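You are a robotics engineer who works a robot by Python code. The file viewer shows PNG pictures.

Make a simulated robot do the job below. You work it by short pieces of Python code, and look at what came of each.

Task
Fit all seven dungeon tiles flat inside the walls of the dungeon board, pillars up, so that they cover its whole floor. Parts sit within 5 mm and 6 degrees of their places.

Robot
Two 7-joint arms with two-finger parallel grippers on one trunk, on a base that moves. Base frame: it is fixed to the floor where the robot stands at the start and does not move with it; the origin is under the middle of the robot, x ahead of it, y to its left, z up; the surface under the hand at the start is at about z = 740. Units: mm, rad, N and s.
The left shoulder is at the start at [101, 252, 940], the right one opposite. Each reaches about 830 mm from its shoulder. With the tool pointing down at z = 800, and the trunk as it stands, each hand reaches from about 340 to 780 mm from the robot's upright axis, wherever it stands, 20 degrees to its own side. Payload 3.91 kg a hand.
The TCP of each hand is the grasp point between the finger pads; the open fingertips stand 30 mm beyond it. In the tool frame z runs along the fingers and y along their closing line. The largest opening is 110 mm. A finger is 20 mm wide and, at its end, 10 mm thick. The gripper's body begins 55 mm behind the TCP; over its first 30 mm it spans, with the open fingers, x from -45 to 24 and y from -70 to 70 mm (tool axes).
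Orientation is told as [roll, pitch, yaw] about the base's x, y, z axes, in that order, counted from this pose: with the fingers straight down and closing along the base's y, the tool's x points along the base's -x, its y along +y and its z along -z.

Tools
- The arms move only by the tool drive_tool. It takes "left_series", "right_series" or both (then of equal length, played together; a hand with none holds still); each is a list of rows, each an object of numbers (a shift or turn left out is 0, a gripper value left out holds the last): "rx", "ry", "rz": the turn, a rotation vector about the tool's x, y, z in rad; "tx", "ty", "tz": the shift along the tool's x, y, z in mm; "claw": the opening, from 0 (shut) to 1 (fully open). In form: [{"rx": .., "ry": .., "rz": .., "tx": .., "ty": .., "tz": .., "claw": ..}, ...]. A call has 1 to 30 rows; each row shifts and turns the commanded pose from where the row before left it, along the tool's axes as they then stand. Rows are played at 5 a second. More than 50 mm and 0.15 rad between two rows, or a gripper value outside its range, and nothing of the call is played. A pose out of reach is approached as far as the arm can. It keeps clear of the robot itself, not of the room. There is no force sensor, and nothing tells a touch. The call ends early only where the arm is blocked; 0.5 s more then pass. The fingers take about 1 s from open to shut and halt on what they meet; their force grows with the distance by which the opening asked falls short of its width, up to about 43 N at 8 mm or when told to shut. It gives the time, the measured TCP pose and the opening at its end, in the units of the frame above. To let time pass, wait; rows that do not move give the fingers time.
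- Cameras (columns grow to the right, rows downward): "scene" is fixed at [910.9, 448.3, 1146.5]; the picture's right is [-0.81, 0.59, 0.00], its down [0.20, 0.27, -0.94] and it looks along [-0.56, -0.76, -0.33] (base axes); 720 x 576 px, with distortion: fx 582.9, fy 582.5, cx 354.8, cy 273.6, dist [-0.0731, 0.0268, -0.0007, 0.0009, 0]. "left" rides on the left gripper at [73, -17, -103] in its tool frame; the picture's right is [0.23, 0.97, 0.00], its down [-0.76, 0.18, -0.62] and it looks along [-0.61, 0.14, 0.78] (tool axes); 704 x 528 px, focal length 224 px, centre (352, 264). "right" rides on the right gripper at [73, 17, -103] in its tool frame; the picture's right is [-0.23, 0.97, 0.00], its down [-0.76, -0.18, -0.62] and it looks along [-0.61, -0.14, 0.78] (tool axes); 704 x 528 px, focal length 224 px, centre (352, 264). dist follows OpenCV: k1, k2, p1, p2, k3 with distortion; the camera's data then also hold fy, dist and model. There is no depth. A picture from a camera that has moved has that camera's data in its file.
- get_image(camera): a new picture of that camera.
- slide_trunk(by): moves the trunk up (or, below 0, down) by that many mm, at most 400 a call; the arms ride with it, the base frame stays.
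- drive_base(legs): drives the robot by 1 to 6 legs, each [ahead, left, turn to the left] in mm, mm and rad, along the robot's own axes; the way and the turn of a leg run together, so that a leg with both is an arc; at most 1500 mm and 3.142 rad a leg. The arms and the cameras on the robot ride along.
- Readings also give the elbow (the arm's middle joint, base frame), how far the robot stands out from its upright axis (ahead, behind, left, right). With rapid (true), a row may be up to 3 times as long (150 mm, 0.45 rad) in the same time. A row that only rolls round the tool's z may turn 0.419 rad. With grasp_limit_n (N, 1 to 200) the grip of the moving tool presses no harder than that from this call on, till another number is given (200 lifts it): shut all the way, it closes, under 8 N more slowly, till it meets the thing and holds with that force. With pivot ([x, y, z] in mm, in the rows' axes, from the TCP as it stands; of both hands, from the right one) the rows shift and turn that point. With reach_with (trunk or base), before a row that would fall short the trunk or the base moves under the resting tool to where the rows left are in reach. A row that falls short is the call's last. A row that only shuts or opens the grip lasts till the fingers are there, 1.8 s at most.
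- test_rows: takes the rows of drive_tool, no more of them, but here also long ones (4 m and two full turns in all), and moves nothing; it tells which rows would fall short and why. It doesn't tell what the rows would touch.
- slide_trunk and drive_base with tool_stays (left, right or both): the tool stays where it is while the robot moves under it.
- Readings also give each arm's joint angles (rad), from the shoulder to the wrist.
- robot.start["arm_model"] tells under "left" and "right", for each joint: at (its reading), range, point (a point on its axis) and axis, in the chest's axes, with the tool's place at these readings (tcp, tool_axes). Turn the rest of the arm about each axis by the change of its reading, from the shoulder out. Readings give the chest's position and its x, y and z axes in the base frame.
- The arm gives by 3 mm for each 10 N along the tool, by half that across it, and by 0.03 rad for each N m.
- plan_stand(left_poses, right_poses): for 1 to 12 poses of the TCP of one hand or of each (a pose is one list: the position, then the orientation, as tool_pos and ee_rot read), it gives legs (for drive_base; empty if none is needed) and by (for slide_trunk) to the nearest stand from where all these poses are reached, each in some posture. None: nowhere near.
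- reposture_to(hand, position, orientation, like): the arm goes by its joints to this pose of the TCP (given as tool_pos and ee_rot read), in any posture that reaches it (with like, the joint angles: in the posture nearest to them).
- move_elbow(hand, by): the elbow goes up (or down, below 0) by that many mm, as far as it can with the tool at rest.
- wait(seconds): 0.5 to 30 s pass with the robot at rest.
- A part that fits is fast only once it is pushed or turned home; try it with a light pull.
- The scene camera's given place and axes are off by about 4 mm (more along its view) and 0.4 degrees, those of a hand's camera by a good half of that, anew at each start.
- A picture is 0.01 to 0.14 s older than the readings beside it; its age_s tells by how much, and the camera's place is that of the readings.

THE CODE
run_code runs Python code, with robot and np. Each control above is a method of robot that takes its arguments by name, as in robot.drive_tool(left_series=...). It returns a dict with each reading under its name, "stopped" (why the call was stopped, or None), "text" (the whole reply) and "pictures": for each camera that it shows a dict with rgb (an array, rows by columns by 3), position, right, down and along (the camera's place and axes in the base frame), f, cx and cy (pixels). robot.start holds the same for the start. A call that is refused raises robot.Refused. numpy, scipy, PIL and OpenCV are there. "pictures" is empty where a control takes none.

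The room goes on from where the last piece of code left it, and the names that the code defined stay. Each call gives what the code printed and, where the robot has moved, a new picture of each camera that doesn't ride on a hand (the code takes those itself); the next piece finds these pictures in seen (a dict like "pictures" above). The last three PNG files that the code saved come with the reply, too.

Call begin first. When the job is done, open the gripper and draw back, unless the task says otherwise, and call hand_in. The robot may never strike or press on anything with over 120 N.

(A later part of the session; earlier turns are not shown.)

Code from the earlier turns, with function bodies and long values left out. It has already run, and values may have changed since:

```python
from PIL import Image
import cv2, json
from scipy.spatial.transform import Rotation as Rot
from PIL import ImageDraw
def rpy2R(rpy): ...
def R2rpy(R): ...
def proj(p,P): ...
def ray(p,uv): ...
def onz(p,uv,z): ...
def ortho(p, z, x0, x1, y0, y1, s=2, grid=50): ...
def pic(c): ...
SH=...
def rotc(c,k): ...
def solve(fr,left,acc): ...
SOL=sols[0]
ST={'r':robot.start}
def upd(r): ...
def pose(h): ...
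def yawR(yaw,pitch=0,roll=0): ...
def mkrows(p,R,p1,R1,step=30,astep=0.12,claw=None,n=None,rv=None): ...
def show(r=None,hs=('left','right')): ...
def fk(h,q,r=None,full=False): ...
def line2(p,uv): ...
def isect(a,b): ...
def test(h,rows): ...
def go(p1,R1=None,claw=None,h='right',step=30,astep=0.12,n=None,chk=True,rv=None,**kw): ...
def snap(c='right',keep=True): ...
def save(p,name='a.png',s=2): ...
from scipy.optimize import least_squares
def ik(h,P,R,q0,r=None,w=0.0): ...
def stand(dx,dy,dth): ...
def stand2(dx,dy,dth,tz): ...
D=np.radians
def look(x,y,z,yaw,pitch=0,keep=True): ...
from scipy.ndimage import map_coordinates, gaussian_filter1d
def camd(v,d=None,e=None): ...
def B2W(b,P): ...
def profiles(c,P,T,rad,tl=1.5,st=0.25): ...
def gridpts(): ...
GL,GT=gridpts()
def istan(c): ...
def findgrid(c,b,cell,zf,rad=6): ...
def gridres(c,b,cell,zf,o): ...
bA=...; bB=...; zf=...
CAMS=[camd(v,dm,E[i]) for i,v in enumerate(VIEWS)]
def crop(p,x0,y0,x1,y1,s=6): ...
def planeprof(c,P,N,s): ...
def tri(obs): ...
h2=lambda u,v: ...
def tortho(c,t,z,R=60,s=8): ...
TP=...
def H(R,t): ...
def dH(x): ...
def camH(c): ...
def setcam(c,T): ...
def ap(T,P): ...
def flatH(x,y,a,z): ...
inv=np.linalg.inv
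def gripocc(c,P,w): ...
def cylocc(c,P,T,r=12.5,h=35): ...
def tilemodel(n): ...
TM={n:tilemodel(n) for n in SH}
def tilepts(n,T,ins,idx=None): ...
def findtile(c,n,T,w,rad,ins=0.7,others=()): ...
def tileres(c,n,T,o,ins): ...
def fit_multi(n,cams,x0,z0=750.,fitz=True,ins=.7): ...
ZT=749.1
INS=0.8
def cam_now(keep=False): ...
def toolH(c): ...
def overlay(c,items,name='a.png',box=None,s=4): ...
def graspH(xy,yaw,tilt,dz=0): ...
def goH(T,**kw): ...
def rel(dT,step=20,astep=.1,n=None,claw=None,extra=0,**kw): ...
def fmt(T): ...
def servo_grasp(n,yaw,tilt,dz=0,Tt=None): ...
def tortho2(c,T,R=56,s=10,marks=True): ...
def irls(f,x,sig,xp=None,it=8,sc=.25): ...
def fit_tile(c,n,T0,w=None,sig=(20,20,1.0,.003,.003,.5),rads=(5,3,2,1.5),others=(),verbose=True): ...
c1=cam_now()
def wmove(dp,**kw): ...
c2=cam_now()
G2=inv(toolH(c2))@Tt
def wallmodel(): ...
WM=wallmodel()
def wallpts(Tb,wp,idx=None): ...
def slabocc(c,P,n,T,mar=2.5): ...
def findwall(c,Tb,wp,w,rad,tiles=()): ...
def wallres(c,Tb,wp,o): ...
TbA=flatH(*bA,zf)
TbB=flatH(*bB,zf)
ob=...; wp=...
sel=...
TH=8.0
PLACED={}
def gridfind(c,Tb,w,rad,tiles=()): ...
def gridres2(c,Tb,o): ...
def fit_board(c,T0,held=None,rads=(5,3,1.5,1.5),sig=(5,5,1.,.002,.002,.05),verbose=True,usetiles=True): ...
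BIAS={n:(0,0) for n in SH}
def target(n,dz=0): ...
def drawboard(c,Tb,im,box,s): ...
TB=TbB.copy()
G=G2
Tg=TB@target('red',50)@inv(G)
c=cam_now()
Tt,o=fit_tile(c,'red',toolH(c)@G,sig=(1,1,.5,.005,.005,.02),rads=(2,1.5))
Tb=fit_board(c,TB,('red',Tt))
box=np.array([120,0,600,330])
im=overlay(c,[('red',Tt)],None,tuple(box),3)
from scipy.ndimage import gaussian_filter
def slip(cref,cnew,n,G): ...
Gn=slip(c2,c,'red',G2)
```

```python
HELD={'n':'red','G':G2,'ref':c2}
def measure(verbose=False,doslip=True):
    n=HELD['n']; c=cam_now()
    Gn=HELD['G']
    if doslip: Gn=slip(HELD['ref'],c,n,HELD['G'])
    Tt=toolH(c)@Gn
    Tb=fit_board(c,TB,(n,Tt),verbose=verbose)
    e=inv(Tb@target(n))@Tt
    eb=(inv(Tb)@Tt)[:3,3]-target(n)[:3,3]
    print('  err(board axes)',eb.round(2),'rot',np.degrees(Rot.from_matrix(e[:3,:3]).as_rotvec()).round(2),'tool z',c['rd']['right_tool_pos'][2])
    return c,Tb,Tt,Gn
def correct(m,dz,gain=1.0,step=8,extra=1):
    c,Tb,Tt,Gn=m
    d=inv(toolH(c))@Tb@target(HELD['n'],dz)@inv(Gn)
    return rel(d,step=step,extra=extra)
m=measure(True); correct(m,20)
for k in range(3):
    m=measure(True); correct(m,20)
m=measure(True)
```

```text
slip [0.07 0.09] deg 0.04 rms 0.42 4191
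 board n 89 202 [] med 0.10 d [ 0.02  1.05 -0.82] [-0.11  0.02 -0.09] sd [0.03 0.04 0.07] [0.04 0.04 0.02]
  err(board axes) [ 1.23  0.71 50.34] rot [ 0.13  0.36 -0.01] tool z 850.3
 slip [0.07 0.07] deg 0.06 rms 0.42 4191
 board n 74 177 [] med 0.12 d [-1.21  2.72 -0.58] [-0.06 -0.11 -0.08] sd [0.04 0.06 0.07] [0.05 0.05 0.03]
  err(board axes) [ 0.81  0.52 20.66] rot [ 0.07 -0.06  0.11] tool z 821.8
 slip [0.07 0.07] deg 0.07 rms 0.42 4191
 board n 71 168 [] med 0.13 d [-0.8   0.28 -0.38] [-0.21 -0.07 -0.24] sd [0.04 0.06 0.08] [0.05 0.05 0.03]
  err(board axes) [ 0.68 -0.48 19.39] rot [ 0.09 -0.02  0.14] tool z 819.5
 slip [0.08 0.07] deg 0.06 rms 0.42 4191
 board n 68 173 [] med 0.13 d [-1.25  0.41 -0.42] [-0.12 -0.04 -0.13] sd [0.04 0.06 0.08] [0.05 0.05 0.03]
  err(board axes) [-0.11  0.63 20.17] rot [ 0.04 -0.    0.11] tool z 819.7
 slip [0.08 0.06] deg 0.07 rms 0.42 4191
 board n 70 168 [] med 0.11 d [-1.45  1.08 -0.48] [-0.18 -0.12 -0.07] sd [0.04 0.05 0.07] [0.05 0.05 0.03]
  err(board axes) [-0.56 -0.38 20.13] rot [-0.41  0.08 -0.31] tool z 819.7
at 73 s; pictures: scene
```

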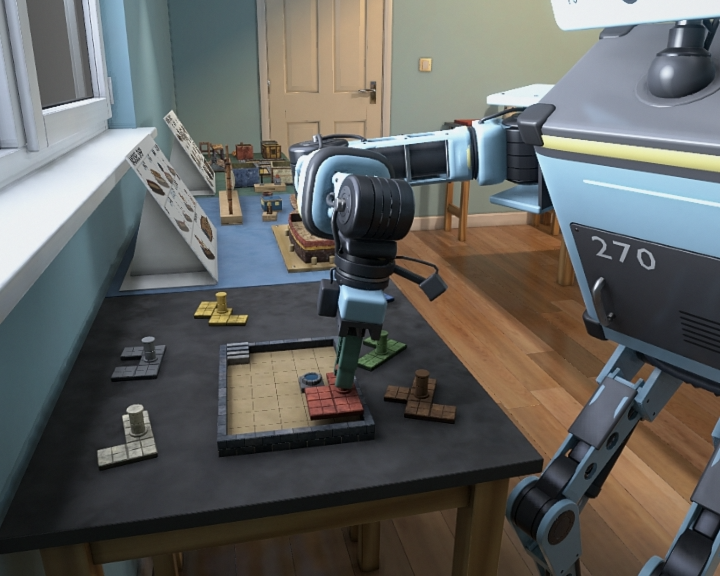

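```python
for k in range(2):
    upd(robot.wait(seconds=1.0)); m=measure(doslip=False)
for k in range(3):
    upd(robot.drive_tool(right_series=[{'tx':0.}])); m=measure(doslip=False); show(hs=['right'])
```

```text
err(board axes) [-0.54  0.13 20.1 ] rot [-0.37  0.05 -0.32] tool z 819.7
  err(board axes) [-0.5   0.06 20.04] rot [-0.35  0.05 -0.3 ] tool z 819.6
  err(board axes) [-0.51 -0.07 20.05] rot [-0.33  0.05 -0.27] tool z 819.6
right [552.8, -61.0, 819.6] [-0.012, -0.171, -0.525] w 17.9 q [2.011, 0.705, -1.487, 1.998, 1.302, -1.656, 1.803] el [411.8, -330.2, 1001.4]
t 74.8 stopped None chest [124.7, 115.4, 1049.1] base [59.8, 114.8, -0.002]
  err(board axes) [-0.49 -0.16 20.02] rot [-0.3   0.05 -0.25] tool z 819.6
right [552.8, -61.0, 819.6] [-0.012, -0.171, -0.525] w 17.9 q [2.011, 0.705, -1.487, 1.998, 1.302, -1.656, 1.803] el [411.8, -330.2, 1001.4]
t 75.1 stopped None chest [124.7, 115.4, 1049.1] base [59.8, 114.8, -0.002]
  err(board axes) [-0.47 -0.14 20.  ] rot [-0.29  0.04 -0.24] tool z 819.6
right [552.8, -61.0, 819.6] [-0.012, -0.171, -0.525] w 17.9 q [2.011, 0.705, -1.487, 1.998, 1.302, -1.656, 1.803] el [411.8, -330.2, 1001.4]
t 75.4 stopped None chest [124.7, 115.4, 1049.1] base [59.8, 114.8, -0.002]
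at 75 s; pictures: scene
```

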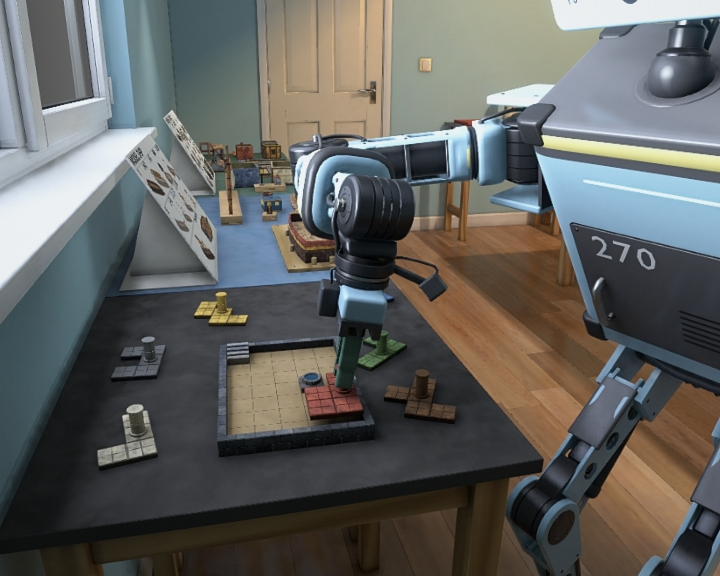

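```python
def errvec(m):
    c,Tb,Tt,Gn=m; e=inv(Tb@target(HELD['n']))@Tt
    return np.r_[e[:3,3],Rot.from_matrix(e[:3,:3]).as_rotvec()]
def correct(m,dz,gain=0.65,rgain=0.5,step=5,extra=3,zrel=None):
    c,Tb,Tt,Gn=m; e=errvec(m)
    g=np.r_[e[:2]*(1-gain),dz if zrel is None else e[2]+zrel,e[3:]*(1-rgain)]
    d=inv(toolH(c))@Tb@target(HELD['n'])@dH(g)@inv(Gn)
    return rel(d,step=step,extra=extra)
def settle(m,dz,tol=.3,atol=.25,nmax=6):
    for k in range(nmax):
        e=errvec(m)
        if np.hypot(*e[:2])<tol and abs(np.degrees(e[5]))<atol and abs(e[2]-dz)<1 and np.degrees(np.hypot(*e[3:5]))<.5: break
        correct(m,dz); m=measure()
    return m
def descend(m,levels):
    for dz in levels:
        correct(m,dz); m=measure(); e=errvec(m)
        if e[2]-dz>1.3 or np.hypot(*e[:2])>1.2: print('CHECK at',dz); break
    return m
m=settle(m,17)
m=descend(m,[12,7,3])
box=np.array([160,60,560,330]); im=overlay(m[0],[('red',m[2])],None,tuple(box),3); im.save('a.png')
```

```text
slip [0.09 0.02] deg 0.09 rms 0.43 4191
  err(board axes) [ 0.55  0.03 17.8 ] rot [-0.43  0.06 -0.25] tool z 817.6
 slip [0.09 0.02] deg 0.09 rms 0.44 4191
  err(board axes) [-0.45  0.08 16.53] rot [ 0.13 -0.07 -0.18] tool z 816.6
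 slip [0.08 0.01] deg 0.10 rms 0.44 4191
  err(board axes) [-0.21  0.09 17.41] rot [ 0.17 -0.07  0.18] tool z 817.2
 slip [0.1  0.01] deg 0.10 rms 0.45 4191
  err(board axes) [ 0.36 -0.37 11.84] rot [ 0.17 -0.05  0.22] tool z 813.2
 slip [0.09 0.  ] deg 0.12 rms 0.46 4191
  err(board axes) [ 0.26 -0.27  6.98] rot [ 0.22 -0.07  0.25] tool z 807.4
 slip [ 0.09 -0.  ] deg 0.12 rms 0.48 4191
  err(board axes) [-0.29  0.03  2.81] rot [-0.17 -0.08 -0.13] tool z 803.8
at 81 s; pictures: scene, a.png
```

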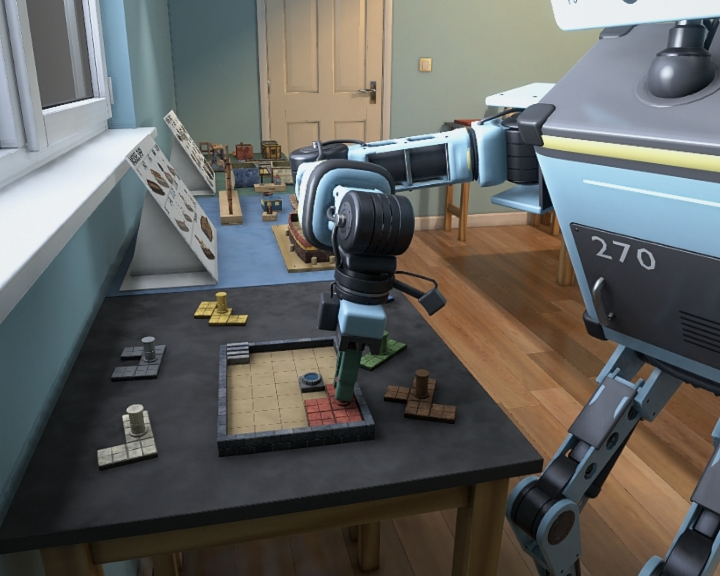

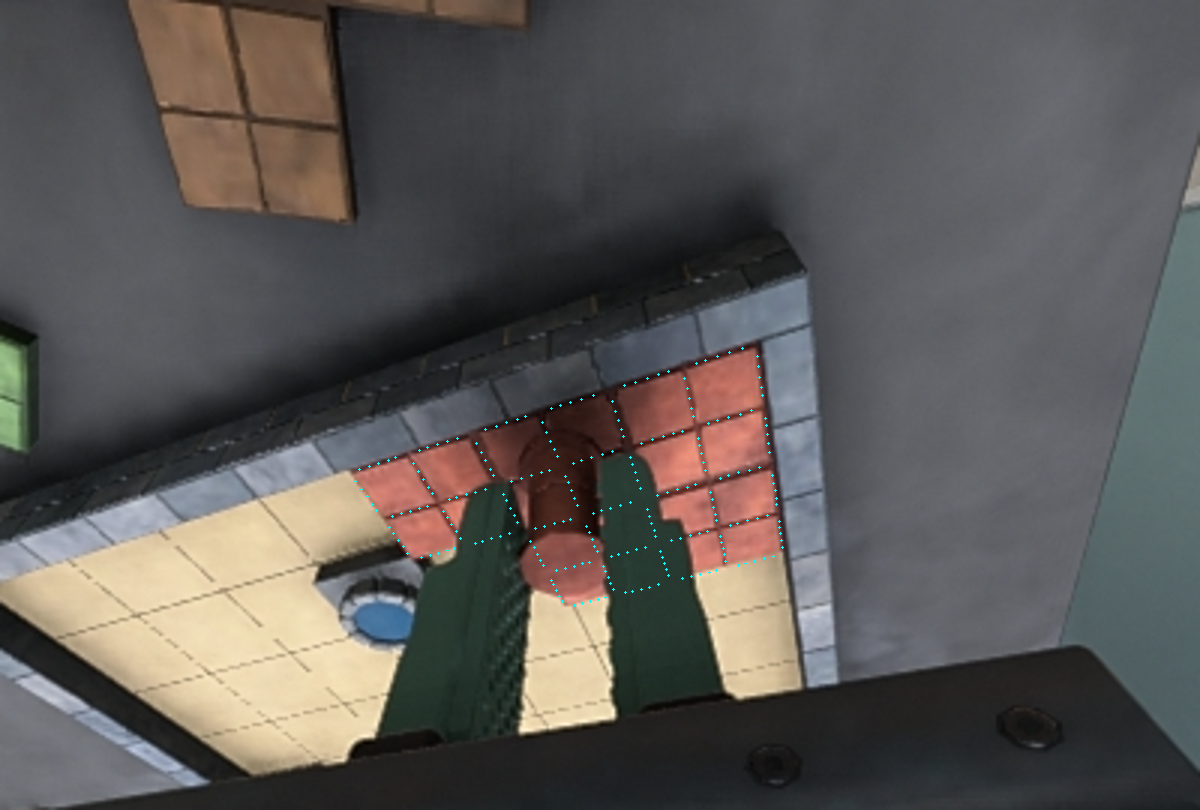

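```python
BIAS['red']=(-0.4,-0.4)
m=measure()
for k in range(5):
    z0=errvec(m)[2]; correct(m,None,zrel=-1.5); m=measure()
    if errvec(m)[2]>z0-0.7: break
```

```text
slip [ 0.1 -0. ] deg 0.12 rms 0.48 4191
  err(board axes) [0.11 0.43 2.81] rot [-0.17 -0.09 -0.13] tool z 803.8
 slip [ 0.08 -0.03] deg 0.11 rms 0.47 4191
  err(board axes) [0.12 0.43 1.56] rot [-0.15 -0.08 -0.2 ] tool z 801.7
 slip [0.07 0.05] deg 0.08 rms 0.47 4191
  err(board axes) [ 0.17 -0.2   0.43] rot [-0.12 -0.06 -0.14] tool z 800.8
 slip [0.03 0.36] deg 0.04 rms 0.52 4191
  err(board axes) [ 0.12 -0.19 -0.15] rot [-0.05  0.03 -0.17] tool z 800.3
at 84 s; pictures: scene
```

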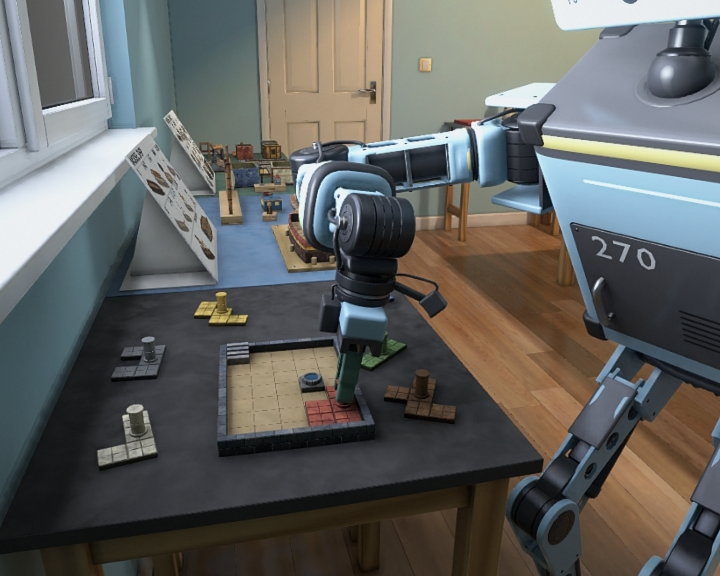

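```python
def release(claw=0.28):
    upd(robot.drive_tool(right_series=[{'claw':claw},{'claw':claw},{'claw':claw}])); print(' width',ST['r']['right_width'])
    wmove([0,0,45],step=15)
def check_placed(n,c=None,T0=None,store=True,name='a.png'):
    c=c or cam_now()
    T0=target(n,.3) if T0 is None else T0
    PLACED.pop(n,None)
    Tb=fit_board(c,TB,(n,TB@T0),verbose=True)
    Tt,o=fit_tile(c,n,Tb@T0,sig=(2,2,.3,.002,.002,.05),rads=(2,1.5,1.5),others=[Tb@T for T in PLACED.values()])
    Tr=inv(Tb)@Tt; (i,j),k=SOL[n]
    print(n,'off nominal',(Tr[:3,3]-[(i-3)*32,(j-2)*32,TH]).round(2),np.degrees(Rot.from_matrix((inv(target(n))@Tr)[:3,:3]).as_rotvec()).round(2))
    if store: PLACED[n]=Tr
    return c,Tb
def bortho(c,Tb,z=8.3,s=5):
    a=(np.arange(260*s)+.5)/s-130; b=96-(np.arange(192*s)+.5)/s
    Uu,Vv=np.meshgrid(a,b)
    uv=proj(c,ap(Tb,np.stack([Uu,Vv,np.full_like(Uu,z)],-1))).astype(np.float32)
    im=Image.fromarray(cv2.remap(c['rgb'],uv[...,0],uv[...,1],cv2.INTER_CUBIC)); d=ImageDraw.Draw(im)
    for x in range(-112,113,32):
        for y in range(-80,81,32):
            u,v=(x+130)*s,(96-y)*s; d.line([u-6,v,u+6,v],fill=(0,255,255)); d.line([u,v-6,u,v+6],fill=(0,255,255))
    return im
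def findtile(c,n,T,w,rad,ins=0.7,others=()):
    m=TM[n]; P,N=tilepts(n,T,ins); Tn=np.cross(T[:3,2],N)
    uv,nn,s,pr,ok=profiles(c,P,Tn,rad+2.5,tl=1.2)
    sg=np.sign(((proj(c,P+N*.5)-uv)*nn).sum(1))
    for dd in (-2,2): ok&=~gripocc(c,P+N*dd,w)&~cylocc(c,P+N*dd*.3,T)
    for To in others: ok&=~cylocc(c,P,To)
    g=pr.mean(2); out=[]
    for i in np.where(ok)[0]:
        gi=g[i] if sg[i]>0 else g[i,::-1]; nv=nn[i]*sg[i]
        if m[i,4]<2:
            gs=gi; k2=7
            rid=np.full(len(s),-1.); rid[k2:-k2]=(np.minimum(gs[:-2*k2],gs[2*k2:])-gs[k2:-k2])/(np.minimum(gs[:-2*k2],gs[2*k2:])+1)
            k=np.argmax(np.where(abs(s)<=rad,rid,-1))
            if rid[k]<0.07: continue
            lo,hi=k-k2,k+k2; d=np.linspace(gs[lo],gs[hi],hi-lo+1)-gs[lo:hi+1]; d=np.clip(d-0.3*d.max(),0,None)
            e=d@s[lo:hi+1]/d.sum()
        else:
            dg=-np.gradient(gaussian_filter1d(gi,1.5))/0.25
            k=np.argmax(np.where(abs(s)<=rad,dg,-1e9))
            if dg[k]<0.08*gi[max(k-6,0)] or abs(s[k])>=rad: continue
            if gi[min(k+6,len(s)-1)]>0.7*gi[max(k-6,0)]: continue      # only against a dark ground
            d=np.clip(dg[k-4:k+5]-0.5*dg[k],0,None); e=d@s[k-4:k+5]/d.sum()
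        out.append((i,*(uv[i]+nv*e),*nv))
    return np.array(out).reshape(-1,5)
release()
go([610,-120,850],yawR(D(-24)),claw=0.8)
c,Tb=check_placed('red'); bortho(c,Tb).save('a.png')
```

```text
width 30.8
 board n 226 305 [] med 0.08 d [-0.93  0.37  0.96] [0.22 0.04 0.1 ] sd [0.02 0.01 0.02] [0.03 0.02 0.01]
 fit red n 185 med 0.34 d [-0.23  0.9  -0.38] [-0.01 -0.02 -0.7 ] sd [0.08 0.06 0.24] [0.11 0.11 0.1 ]
red off nominal [-0.63  0.5  -0.08] [-0.01 -0.02 -0.7 ]
at 87 s; pictures: scene, a.png
```

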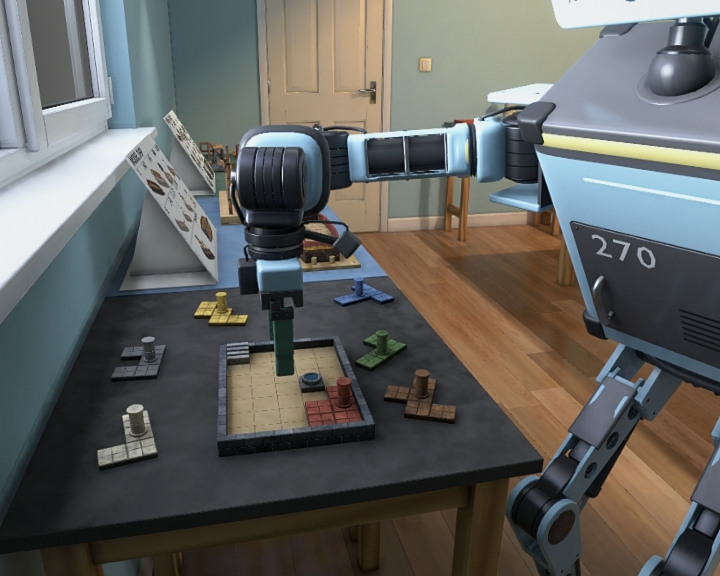

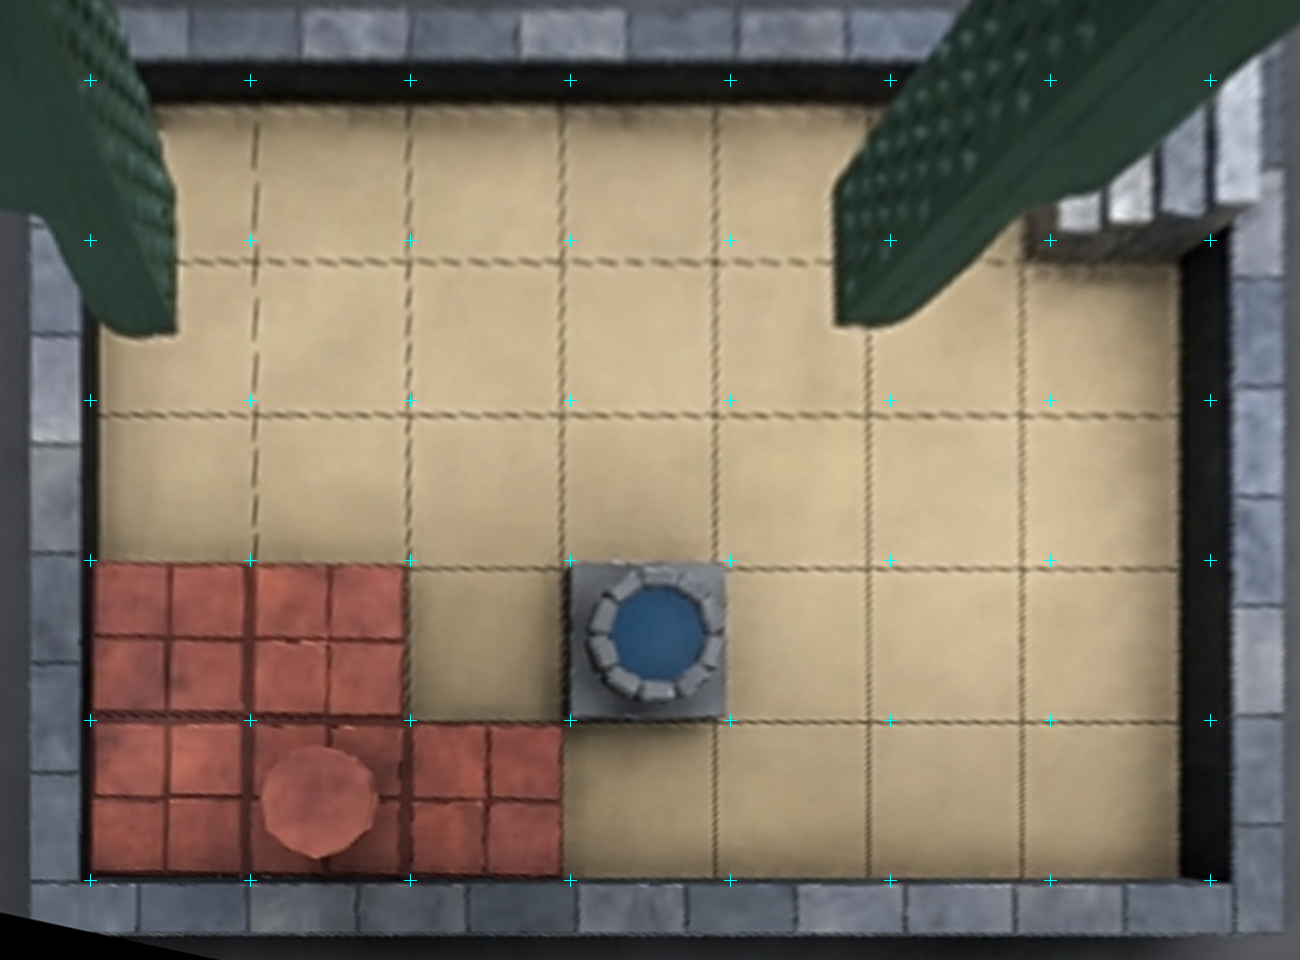

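```python
RV=[(c,Tb)]
for (x,y,z,yaw) in [(560,-70,845,-30),(570,-75,845,66),(545,-60,845,150),(575,-75,845,60),(555,-65,845,-80)]:
    if go([x,y,z],yawR(D(yaw)),claw=0.8) is None: continue
    upd(robot.wait(seconds=.5))
    c=cam_now(); PL=PLACED.pop('red'); Tb=fit_board(c,TB,('red',TB@PL)); PLACED['red']=PL; RV.append((c,Tb))
def fit_placed(n,RV,T0,fitins=True):
    x=np.array([0,0,0,0,INS])
    for rad in (2,1.5,1.5):
        obs=[findtile(c,n,Tb@T0@flatH(*x[:4]),c['rd']['right_width'],rad,x[4],[Tb@T for m,T in PLACED.items() if m!=n]) for c,Tb in RV]
        x,r,sd=irls(lambda y:np.concatenate([tileres(c,n,Tb@T0@flatH(*y[:4]),o,y[4]) for (c,Tb),o in zip(RV,obs)]),x,[3,3,.1,3,1 if fitins else .01],np.array([0,0,0,0,INS]))
    print(n,x[:2].round(2),'deg %.2f z %.2f ins %.2f'%(np.degrees(x[2]),x[3]+T0[2,3],x[4]),'med %.2f'%np.median(abs(r)),[len(o) for o in obs])
    return T0@flatH(*x[:4]),obs
BIAS['red']=(0,0)
Tr,obs=fit_placed('red',RV,target('red'))
W=Image.new('RGB',(1680,1120))
for k,(c,Tb) in enumerate(RV): W.paste(tortho2(c,Tb@Tr,s=5),(560*(k%3),560*(k//3)))
W.save('a.png')
```

```text
board n 146 131 [] med 0.06 d [-1.14  0.27  0.1 ] [ 0.11 -0.1  -0.01] sd [0.03 0.03 0.05] [0.04 0.04 0.02]
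 board n 182 224 [] med 0.04 d [-2.   -0.12 -0.65] [ 0.08  0.05 -0.  ] sd [0.01 0.02 0.03] [0.03 0.03 0.01]
 board n 146 254 [] med 0.05 d [-1.22  0.41 -0.46] [ 0.02 -0.14 -0.07] sd [0.02 0.01 0.03] [0.04 0.02 0.01]
 board n 185 215 [] med 0.04 d [-0.73  0.94  0.4 ] [ 0.08 -0.05  0.06] sd [0.01 0.02 0.03] [0.03 0.03 0.01]
 board n 78 20 [] med 0.02 d [-1.24  0.5   0.4 ] [ 0.02  0.   -0.  ] sd [0.08 0.07 0.11] [0.07 0.08 0.05]
red [-0.61  0.16] deg -0.59 z 7.97 ins 1.18 med 0.19 [187, 126, 178, 203, 181, 141]
at 105 s; pictures: scene, a.png
```

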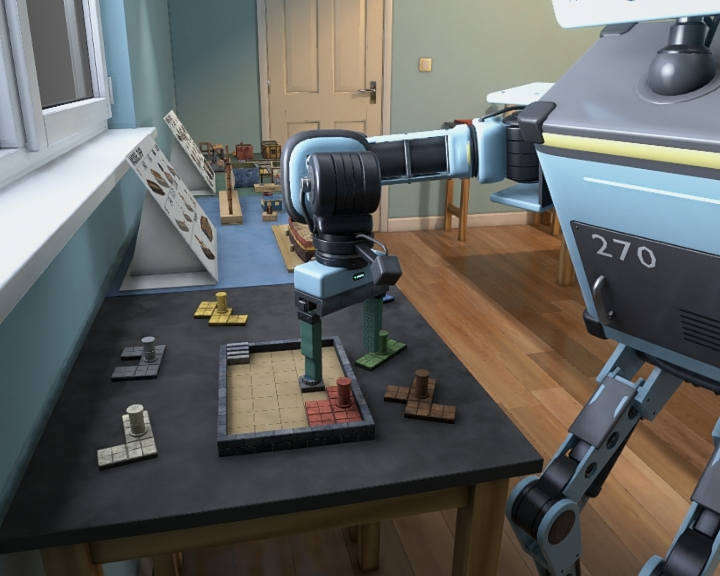

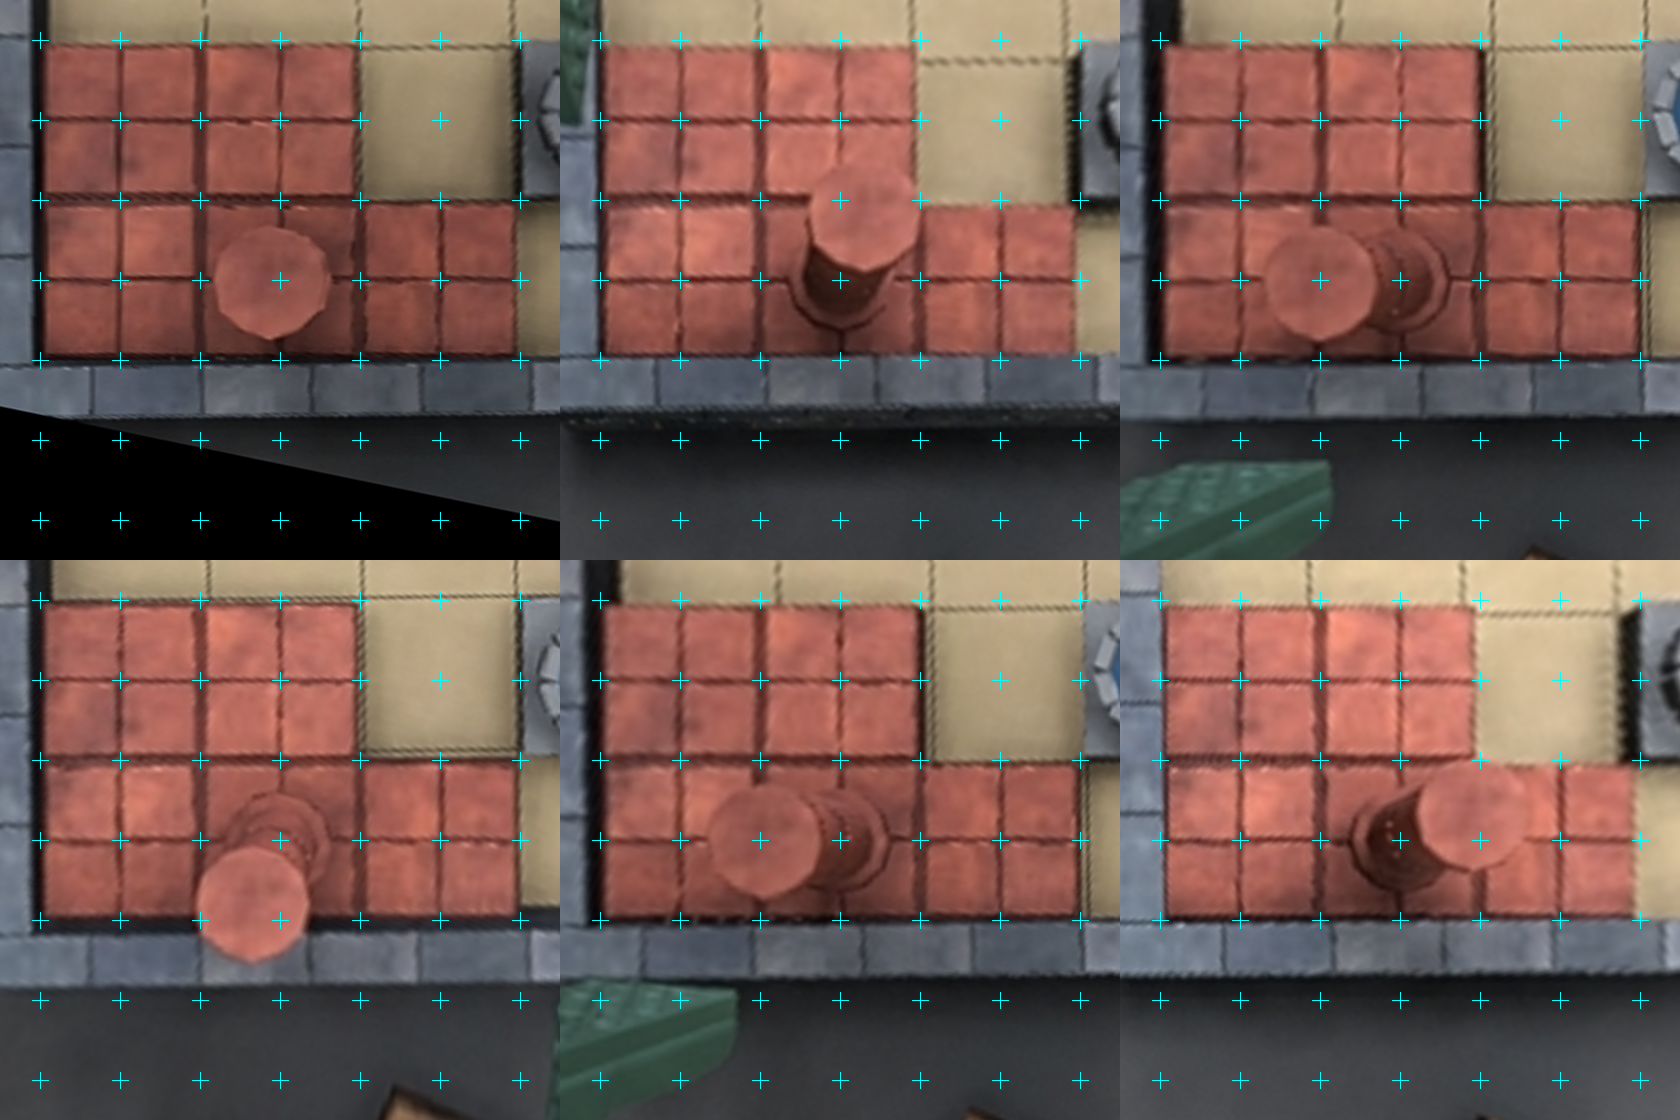

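```python
PLACED['red']=Tr
def interior(n,mar=2.8,st=.6):
    a=np.arange(-48,48,st); X,Y=np.meshgrid(a,a); Q=np.stack([X.ravel(),Y.ravel(),0*X.ravel()],1)
    cs=np.zeros((5,5),bool)
    for i,j in SH[n]: cs[i+2,j+2]=True
    ok=np.ones(len(Q),bool)
    for dx in(-mar,mar):
        for dy in(-mar,mar): ok&=cs[np.round((Q[:,0]+dx)/32).astype(int)+2,np.round((Q[:,1]+dy)/32).astype(int)+2]
    return Q[ok]
def prep(c):
    g=np.log(c['rgb'].astype(float).mean(2)+10); return gaussian_filter(g,.7)-gaussian_filter(g,1.6)
def vis(c,T,Q):
    P=ap(T,Q); ok=~cylocc(c,P,T,14)
    for dd in ([2,0,0],[-2,0,0],[0,2,0],[0,-2,0]): ok&=~gripocc(c,P+dd,c['rd']['right_width'])
    uv=proj(c,P); return ok&(uv[:,0]>3)&(uv[:,0]<700)&(uv[:,1]>3)&(uv[:,1]<524)
def align(cref,Tref,cnew,Tnew,n,dof=(0,1,5)):
    Q=interior(n); Q=Q[vis(cref,Tref,Q)&vis(cnew,Tnew,Q)]; A,B=prep(cref),prep(cnew)
    uv=proj(cref,ap(Tref,Q)); va=map_coordinates(A,[uv[:,1],uv[:,0]],order=1); va/=va.std()
    def full(y): x=np.zeros(6); x[list(dof)]=y; return x
    def f(y):
        uv=proj(cnew,ap(Tnew@dH(full(y)),Q)); vb=map_coordinates(B,[uv[:,1],uv[:,0]],order=1); return vb/vb.std()-va
    s=least_squares(f,np.zeros(len(dof)),x_scale=np.array([1,1,1,.02,.02,.02])[list(dof)],loss='soft_l1',f_scale=.5)
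    return full(s.x),s.fun.std()
cl,Tbl=m[0],m[1]
for c,Tb in RV:
    x,e=align(c,Tb@Tr,cl,Tbl@Tr,'red'); print(x[:2].round(2),np.degrees(x[5]).round(2),round(e,2))
for I_ in (0.8,1.0,1.2):
    INS=I_
    for cc in (c1,c2):
        Tt,o=fit_tile(cc,'red',toolH(cc)@G,sig=(5,5,3,.002,.002,.2),verbose=False); print(I_,fmt(inv(G2)@inv(toolH(cc))@Tt))
```

```text
[ 0.23 -0.69] 0.34 0.6
[ 0.22 -0.6 ] 0.39 0.42
[ 0.23 -0.52] 0.33 0.68
[ 0.23 -0.49] 0.28 0.65
[ 0.19 -0.46] 0.41 0.66
[ 0.18 -0.46] 0.35 0.51
0.8 [-0.02  0.04 -0.14][-0.01 -0.05 -0.15]
0.8 [ 0.    0.02 -0.  ][-0.01 -0.    0.01]
1.0 [-0.17 -0.42  0.32][-0.   -0.06 -0.22]
1.0 [-0.13 -0.43  0.5 ][ 0.01  0.   -0.03]
1.2 [-0.28 -0.87  0.79][ 0.01 -0.04 -0.28]
1.2 [-0.26 -0.9   0.97][ 0.03  0.01 -0.07]
at 105 s; pictures: none, as the robot has not moved
```

```python
INS=0.8; INSP=1.1
def fit_board(c,T0,held=None,rads=(5,3,1.5,1.5),sig=(5,5,1.,.002,.002,.05),verbose=True,usetiles=True):
    w=c['rd']['right_width']; x=np.zeros(6)
    for rad in rads:
        Tb=T0@dH(x); tiles=[(n,Tb@T) for n,T in PLACED.items()]+([held] if held else [])
        og=gridfind(c,Tb,w,rad,tiles); ow=findwall(c,Tb,wp,w,rad,tiles); ot={}
        if usetiles and rad<=3:
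            for n,T in PLACED.items():
                o=findtile(c,n,Tb@T,w,min(rad,1.5),INSP,[t for m,t in tiles if m!=n])
                if held and len(o): o=o[~slabocc(c,tilepts(n,Tb@T,INSP,o[:,0].astype(int))[0],*held)]
                ot[n]=o
        def f(y):
            Tb=T0@dH(y); return np.concatenate([gridres2(c,Tb,og),wallres(c,Tb,wp,ow)]+[0.4*tileres(c,n,Tb@PLACED[n],o,INSP) for n,o in ot.items()])
        x,r,sd=irls(f,x,sig,sc=.12,it=6)
    if verbose or np.median(abs(r))>.2 or len(og)+len(ow)<80 or np.hypot(*x[:2])>3.5: print(' board n',len(og),len(ow),[len(o) for o in ot.values()],'med %.2f'%np.median(abs(r)),'d',x[:3].round(2),np.degrees(x[3:]).round(2),'sd',sd[:3].round(2),np.degrees(sd[3:]).round(2))
    return T0@dH(x)
TB=TbB@dH([-0.8,0.3,0,0,0,0])
def pick_a(n,yaw,tilt):
    goH(graspH(TP[n],yaw,tilt,42),claw=0.42); 
    d,c,Tt=servo_grasp(n,yaw,tilt)
    assert np.hypot(*(Tt[:2,3]-TP[n][:2]))<6
    TP[n]=[Tt[0,3],Tt[1,3],np.arctan2(Tt[1,0],Tt[0,0])]
    rel(d,step=14,extra=2)
    d,c,Tt=servo_grasp(n,yaw,tilt)
    rel(H(np.eye(3),d[:3,3]*.8),extra=2)
    d,c,Tt=servo_grasp(n,yaw,tilt); overlay(c,[(n,Tt)],s=4); show(hs=['right'])
    return c,Tt
def pick_b(n,c0,Tt,away=(0,0)):
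    upd(robot.drive_tool(right_series=[{'claw':0.0},{'claw':0.0},{'claw':0.0}],grasp_limit_n=20)); print('width',ST['r']['right_width'])
    c1=cam_now(); Ta,o=fit_tile(c1,n,flatH(Tt[0,3],Tt[1,3],np.arctan2(Tt[1,0],Tt[0,0]),ZT),sig=(5,5,.7,.002,.002,.1)); G1=inv(toolH(c1))@Ta
    wmove([0,0,20],step=10,extra=1)
    c2=cam_now(); Gs=slip(c1,c2,n,G1)
    Tc,o=fit_tile(c2,n,toolH(c2)@Gs,sig=(2,2,.5,.003,.003,.05),rads=(2,1.5,1.5)); G=inv(toolH(c2))@Tc
    print('G',fmt(G),' vs first',fmt(inv(G1)@G))
    HELD.update(n=n,G=G,ref=c2); overlay(c2,[(n,Tc)],s=4)
    wmove([away[0],away[1],45],step=22)
go([600,-200,865],yawR(D(-20)),claw=0.42)
goH(graspH((670,-320),0,10,50))
c0,Tt=pick_a('grey',0,10)
```

```text
fit grey n 192 med 0.17 d [ 1.32 -0.12  0.74] [0.06 0.05 0.05] sd [0.05 0.13 0.21] [0.13 0.14 0.1 ]
 move [ 8.93 -2.64 42.91][-0.01 -0.02 -0.04]
 fit grey n 105 med 0.23 d [-1.91 -0.31  0.25] [-0.03  0.03  0.01] sd [0.08 0.2  0.27] [0.15 0.15 0.15]
 move [-0.57 -0.14  0.08][-0.09  0.09 -0.06]
 fit grey n 107 med 0.21 d [-1.17  0.71 -0.06] [0.05 0.06 0.32] sd [0.07 0.18 0.24] [0.14 0.15 0.14]
 move [ 0.25 -0.2   0.02][-0.13  0.12  0.1 ]
right [707.7, -339.5, 790.5] [-0.002, -0.176, 0.0] w 45.9 q [1.937, 0.888, -1.375, 1.121, 1.396, -1.36, 0.223] el [369.1, -375.3, 995.3]
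t 111.6 stopped None chest [124.6, 114.5, 1051.3] base [59.8, 114.8, -0.002]
at 112 s; pictures: scene, a.png
```

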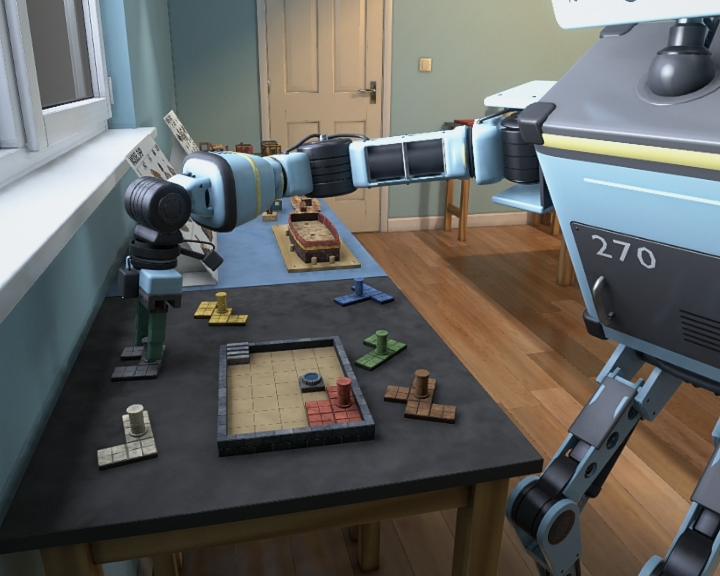

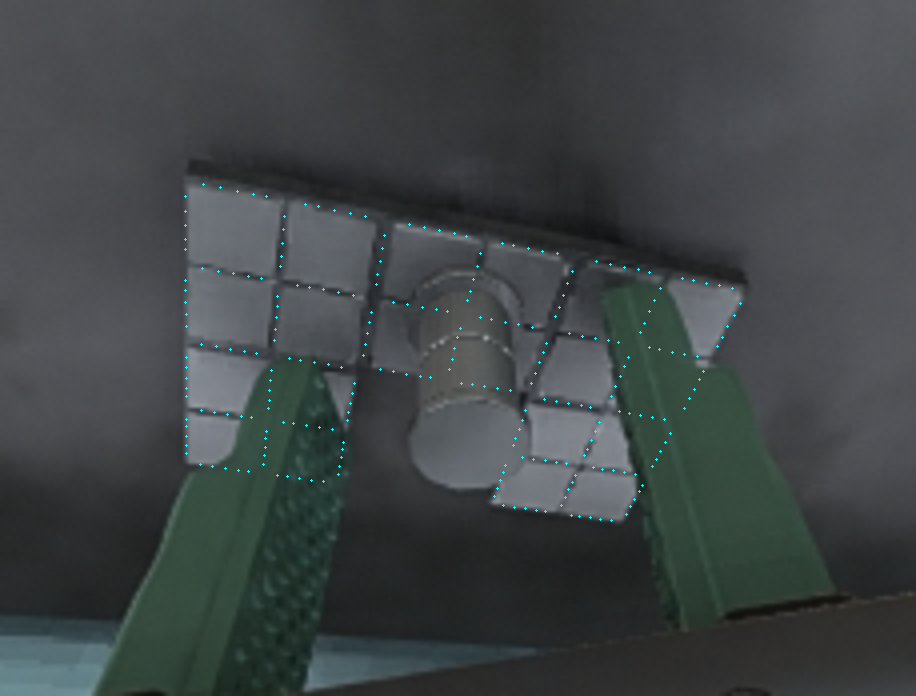

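```python
pick_b('grey',c0,Tt,away=(-30,12))
def measure(verbose=False,doslip=True):
    n=HELD['n']; c=cam_now(); Gn=HELD['G']; sl=''
    if doslip:
        x,e=align(HELD['ref'],toolH(HELD['ref'])@Gn,c,toolH(c)@Gn,n); Gn=Gn@dH(x); sl=f"slip {x[:2].round(2)} {np.degrees(x[5]):.2f} ({e:.2f})"
    Tt=toolH(c)@Gn
    Tb=fit_board(c,TB,(n,Tt),verbose=verbose)
    e=inv(Tb@target(n))@Tt
    eb=(inv(Tb)@Tt)[:3,3]-target(n)[:3,3]
    print('  err',eb.round(2),'rot',np.degrees(Rot.from_matrix(e[:3,:3]).as_rotvec()).round(2),'z',c['rd']['right_tool_pos'][2],sl)
    return c,Tb,Tt,Gn
def view_m(m,name='b.png'):
    c=m[0]; box=np.array([130,20,610,330]); im=overlay(c,[(HELD['n'],m[2])],None,tuple(box),3); drawboard(c,m[1],im,box,3); im.save(name)
BIAS['grey']=(-0.4,0.4)
r=goH(TB@target('grey',55)@inv(HELD['G'])); show(hs=['right'])
m=measure(True); view_m(m)
```

```text
width 18.1
 fit grey n 115 med 0.19 d [ 0.08  0.15 -0.1 ] [ 0.03  0.03 -0.11] sd [0.06 0.13 0.18] [0.11 0.1  0.11]
 slip [ 0.01 -0.01] deg 0.01 rms 0.20 4114
 fit grey n 114 med 0.18 d [ 0.03 -0.07  0.17] [ 0.08  0.03 -0.11] sd [0.07 0.13 0.18] [0.14 0.14 0.11]
G [ 4.44 -0.15 41.5 ][148.24 -91.44 -12.82]  vs first [ 0.04 -0.08  0.17][ 0.08  0.03 -0.1 ]
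right [656.4, -70.2, 855.9] [-0.002, -0.177, -1.532] w 18.1 q [2.058, 0.48, -1.391, 1.426, 1.347, -1.826, 2.44] el [448.7, -262.9, 1010.5]
t 118.7 stopped None chest [125.1, 113.9, 1047.3] base [59.8, 114.8, -0.002]
 board n 31 189 [137] med 0.10 d [-0.93  0.98  0.85] [-0.03 -0.02  0.06] sd [0.05 0.04 0.09] [0.07 0.04 0.02]
  err [-0.33  0.42 54.56] rot [0.01 0.05 0.02] z 855.9 slip [-0.3  -0.02] 0.04 (0.50)
at 119 s; pictures: scene, a.png, b.png
```

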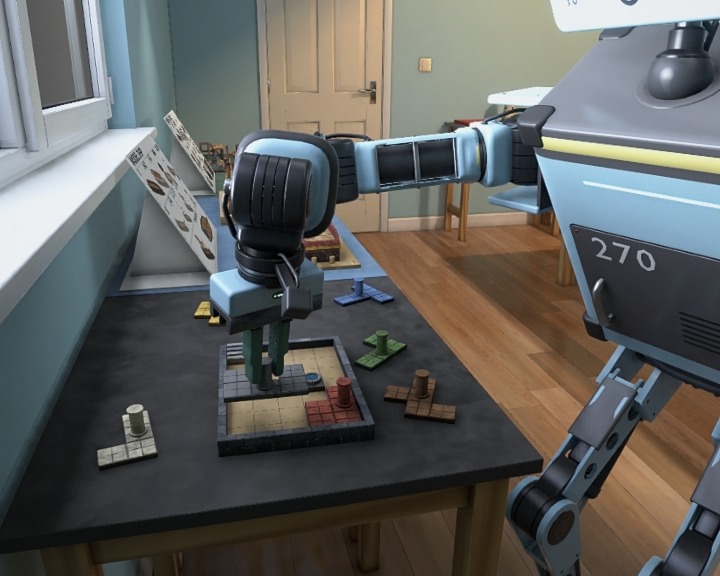

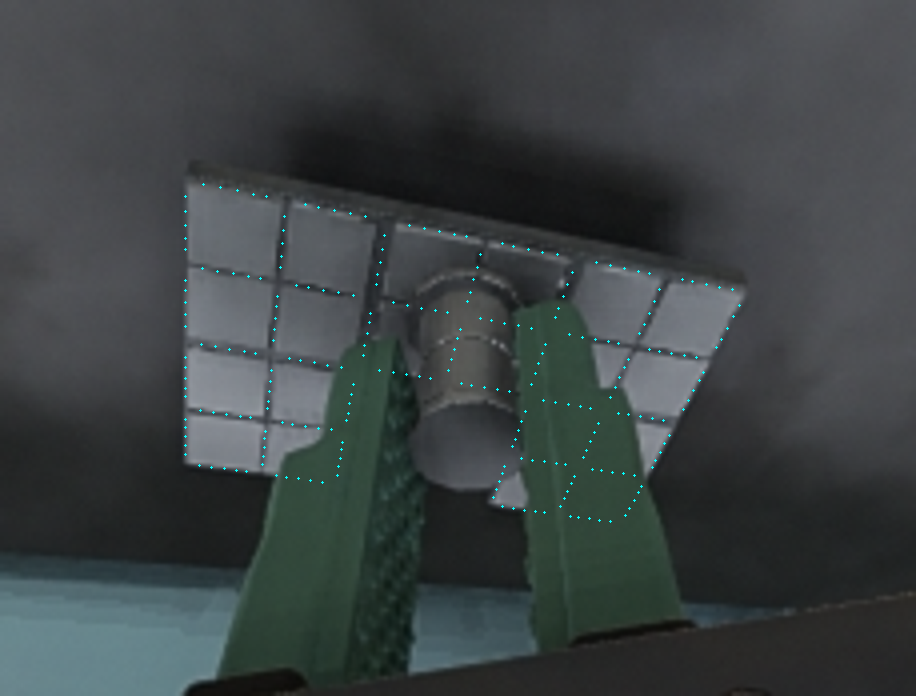

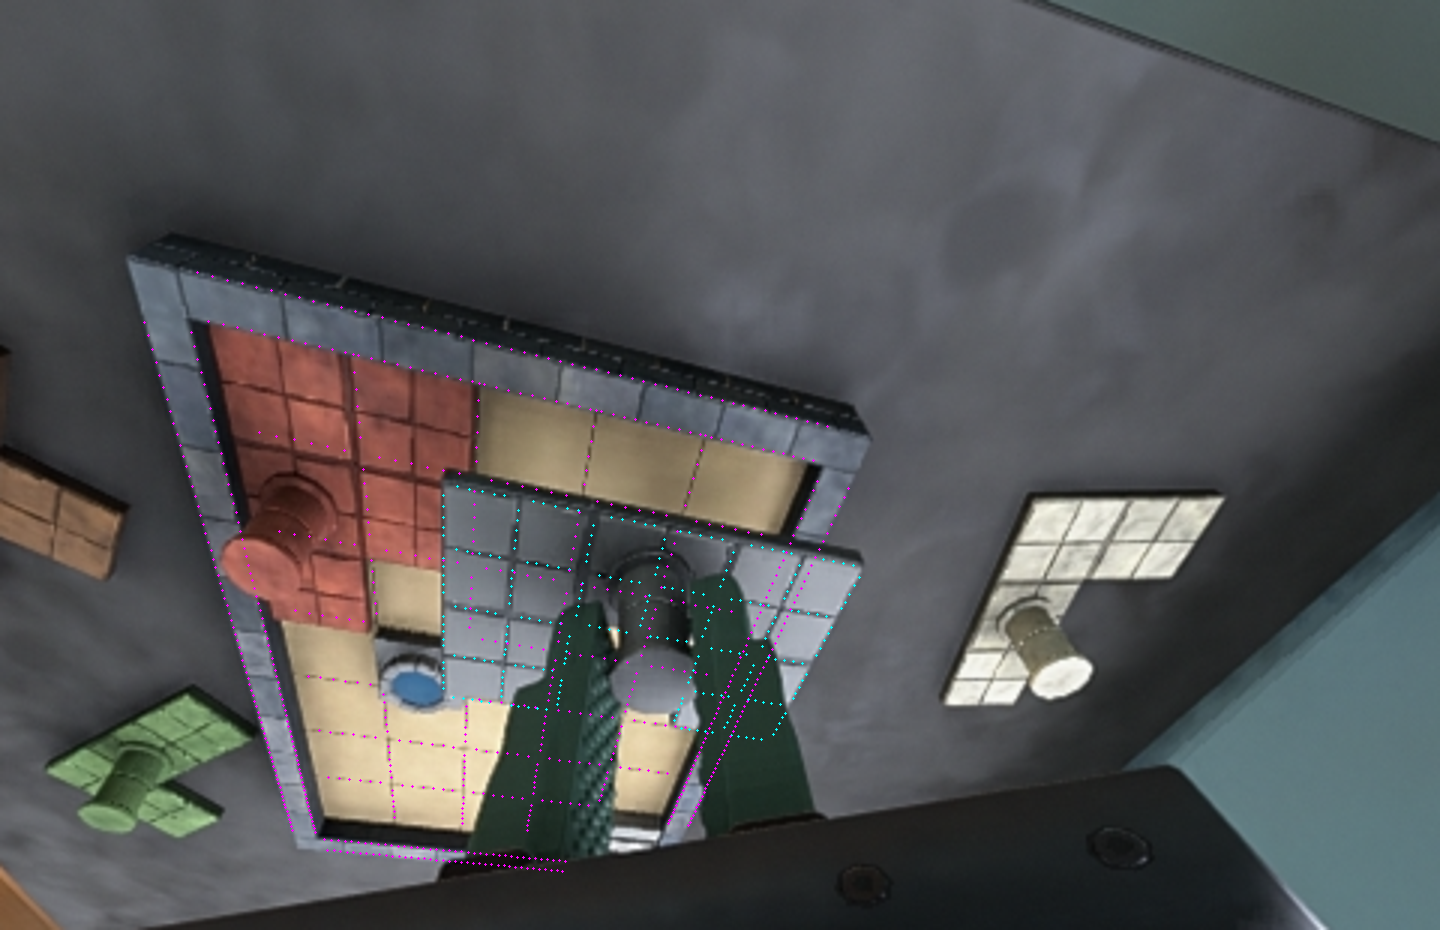

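```python
def rebase(m):
    c,Tb,Tt,Gn=m; d=inv(HELD['G'])@Gn; x=np.r_[d[:3,3]*.5,Rot.from_matrix(d[:3,:3]).as_rotvec()]
    HELD['G']=HELD['G']@dH(x); HELD['ref']=c
rebase(m); BIAS['grey']=(-0.3,0.25)
m=measure(); correct(m,18,step=12); m=measure()
m=settle(m,16)
m=descend(m,[11,6,2.5]); view_m(m)
```

```text
err [-0.42  0.42 54.57] rot [0.01 0.05 0.02] z 855.9 slip [-0.  0.] 0.00 (0.05)
  err [ 0.13 -0.13 17.54] rot [-0.06  0.07  0.15] z 818.7 slip [0. 0.] 0.00 (0.19)
  err [ 0.12  0.08 15.99] rot [-0.06  0.11  0.16] z 814.9 slip [-0.01 -0.  ] 0.01 (0.20)
  err [ 0.15  0.66 10.54] rot [-0.02  0.04 -0.08] z 809.7 slip [-0.12  0.15] -0.14 (0.30)
  err [ 0.19 -0.33  6.06] rot [-0.02 -0.02 -0.07] z 806.1 slip [-0.12  0.21] -0.16 (0.37)
  err [0.28 0.1  2.69] rot [ 0.02  0.07 -0.21] z 802.6 slip [-0.25  0.49] -0.31 (0.44)
at 124 s; pictures: scene, b.png
```

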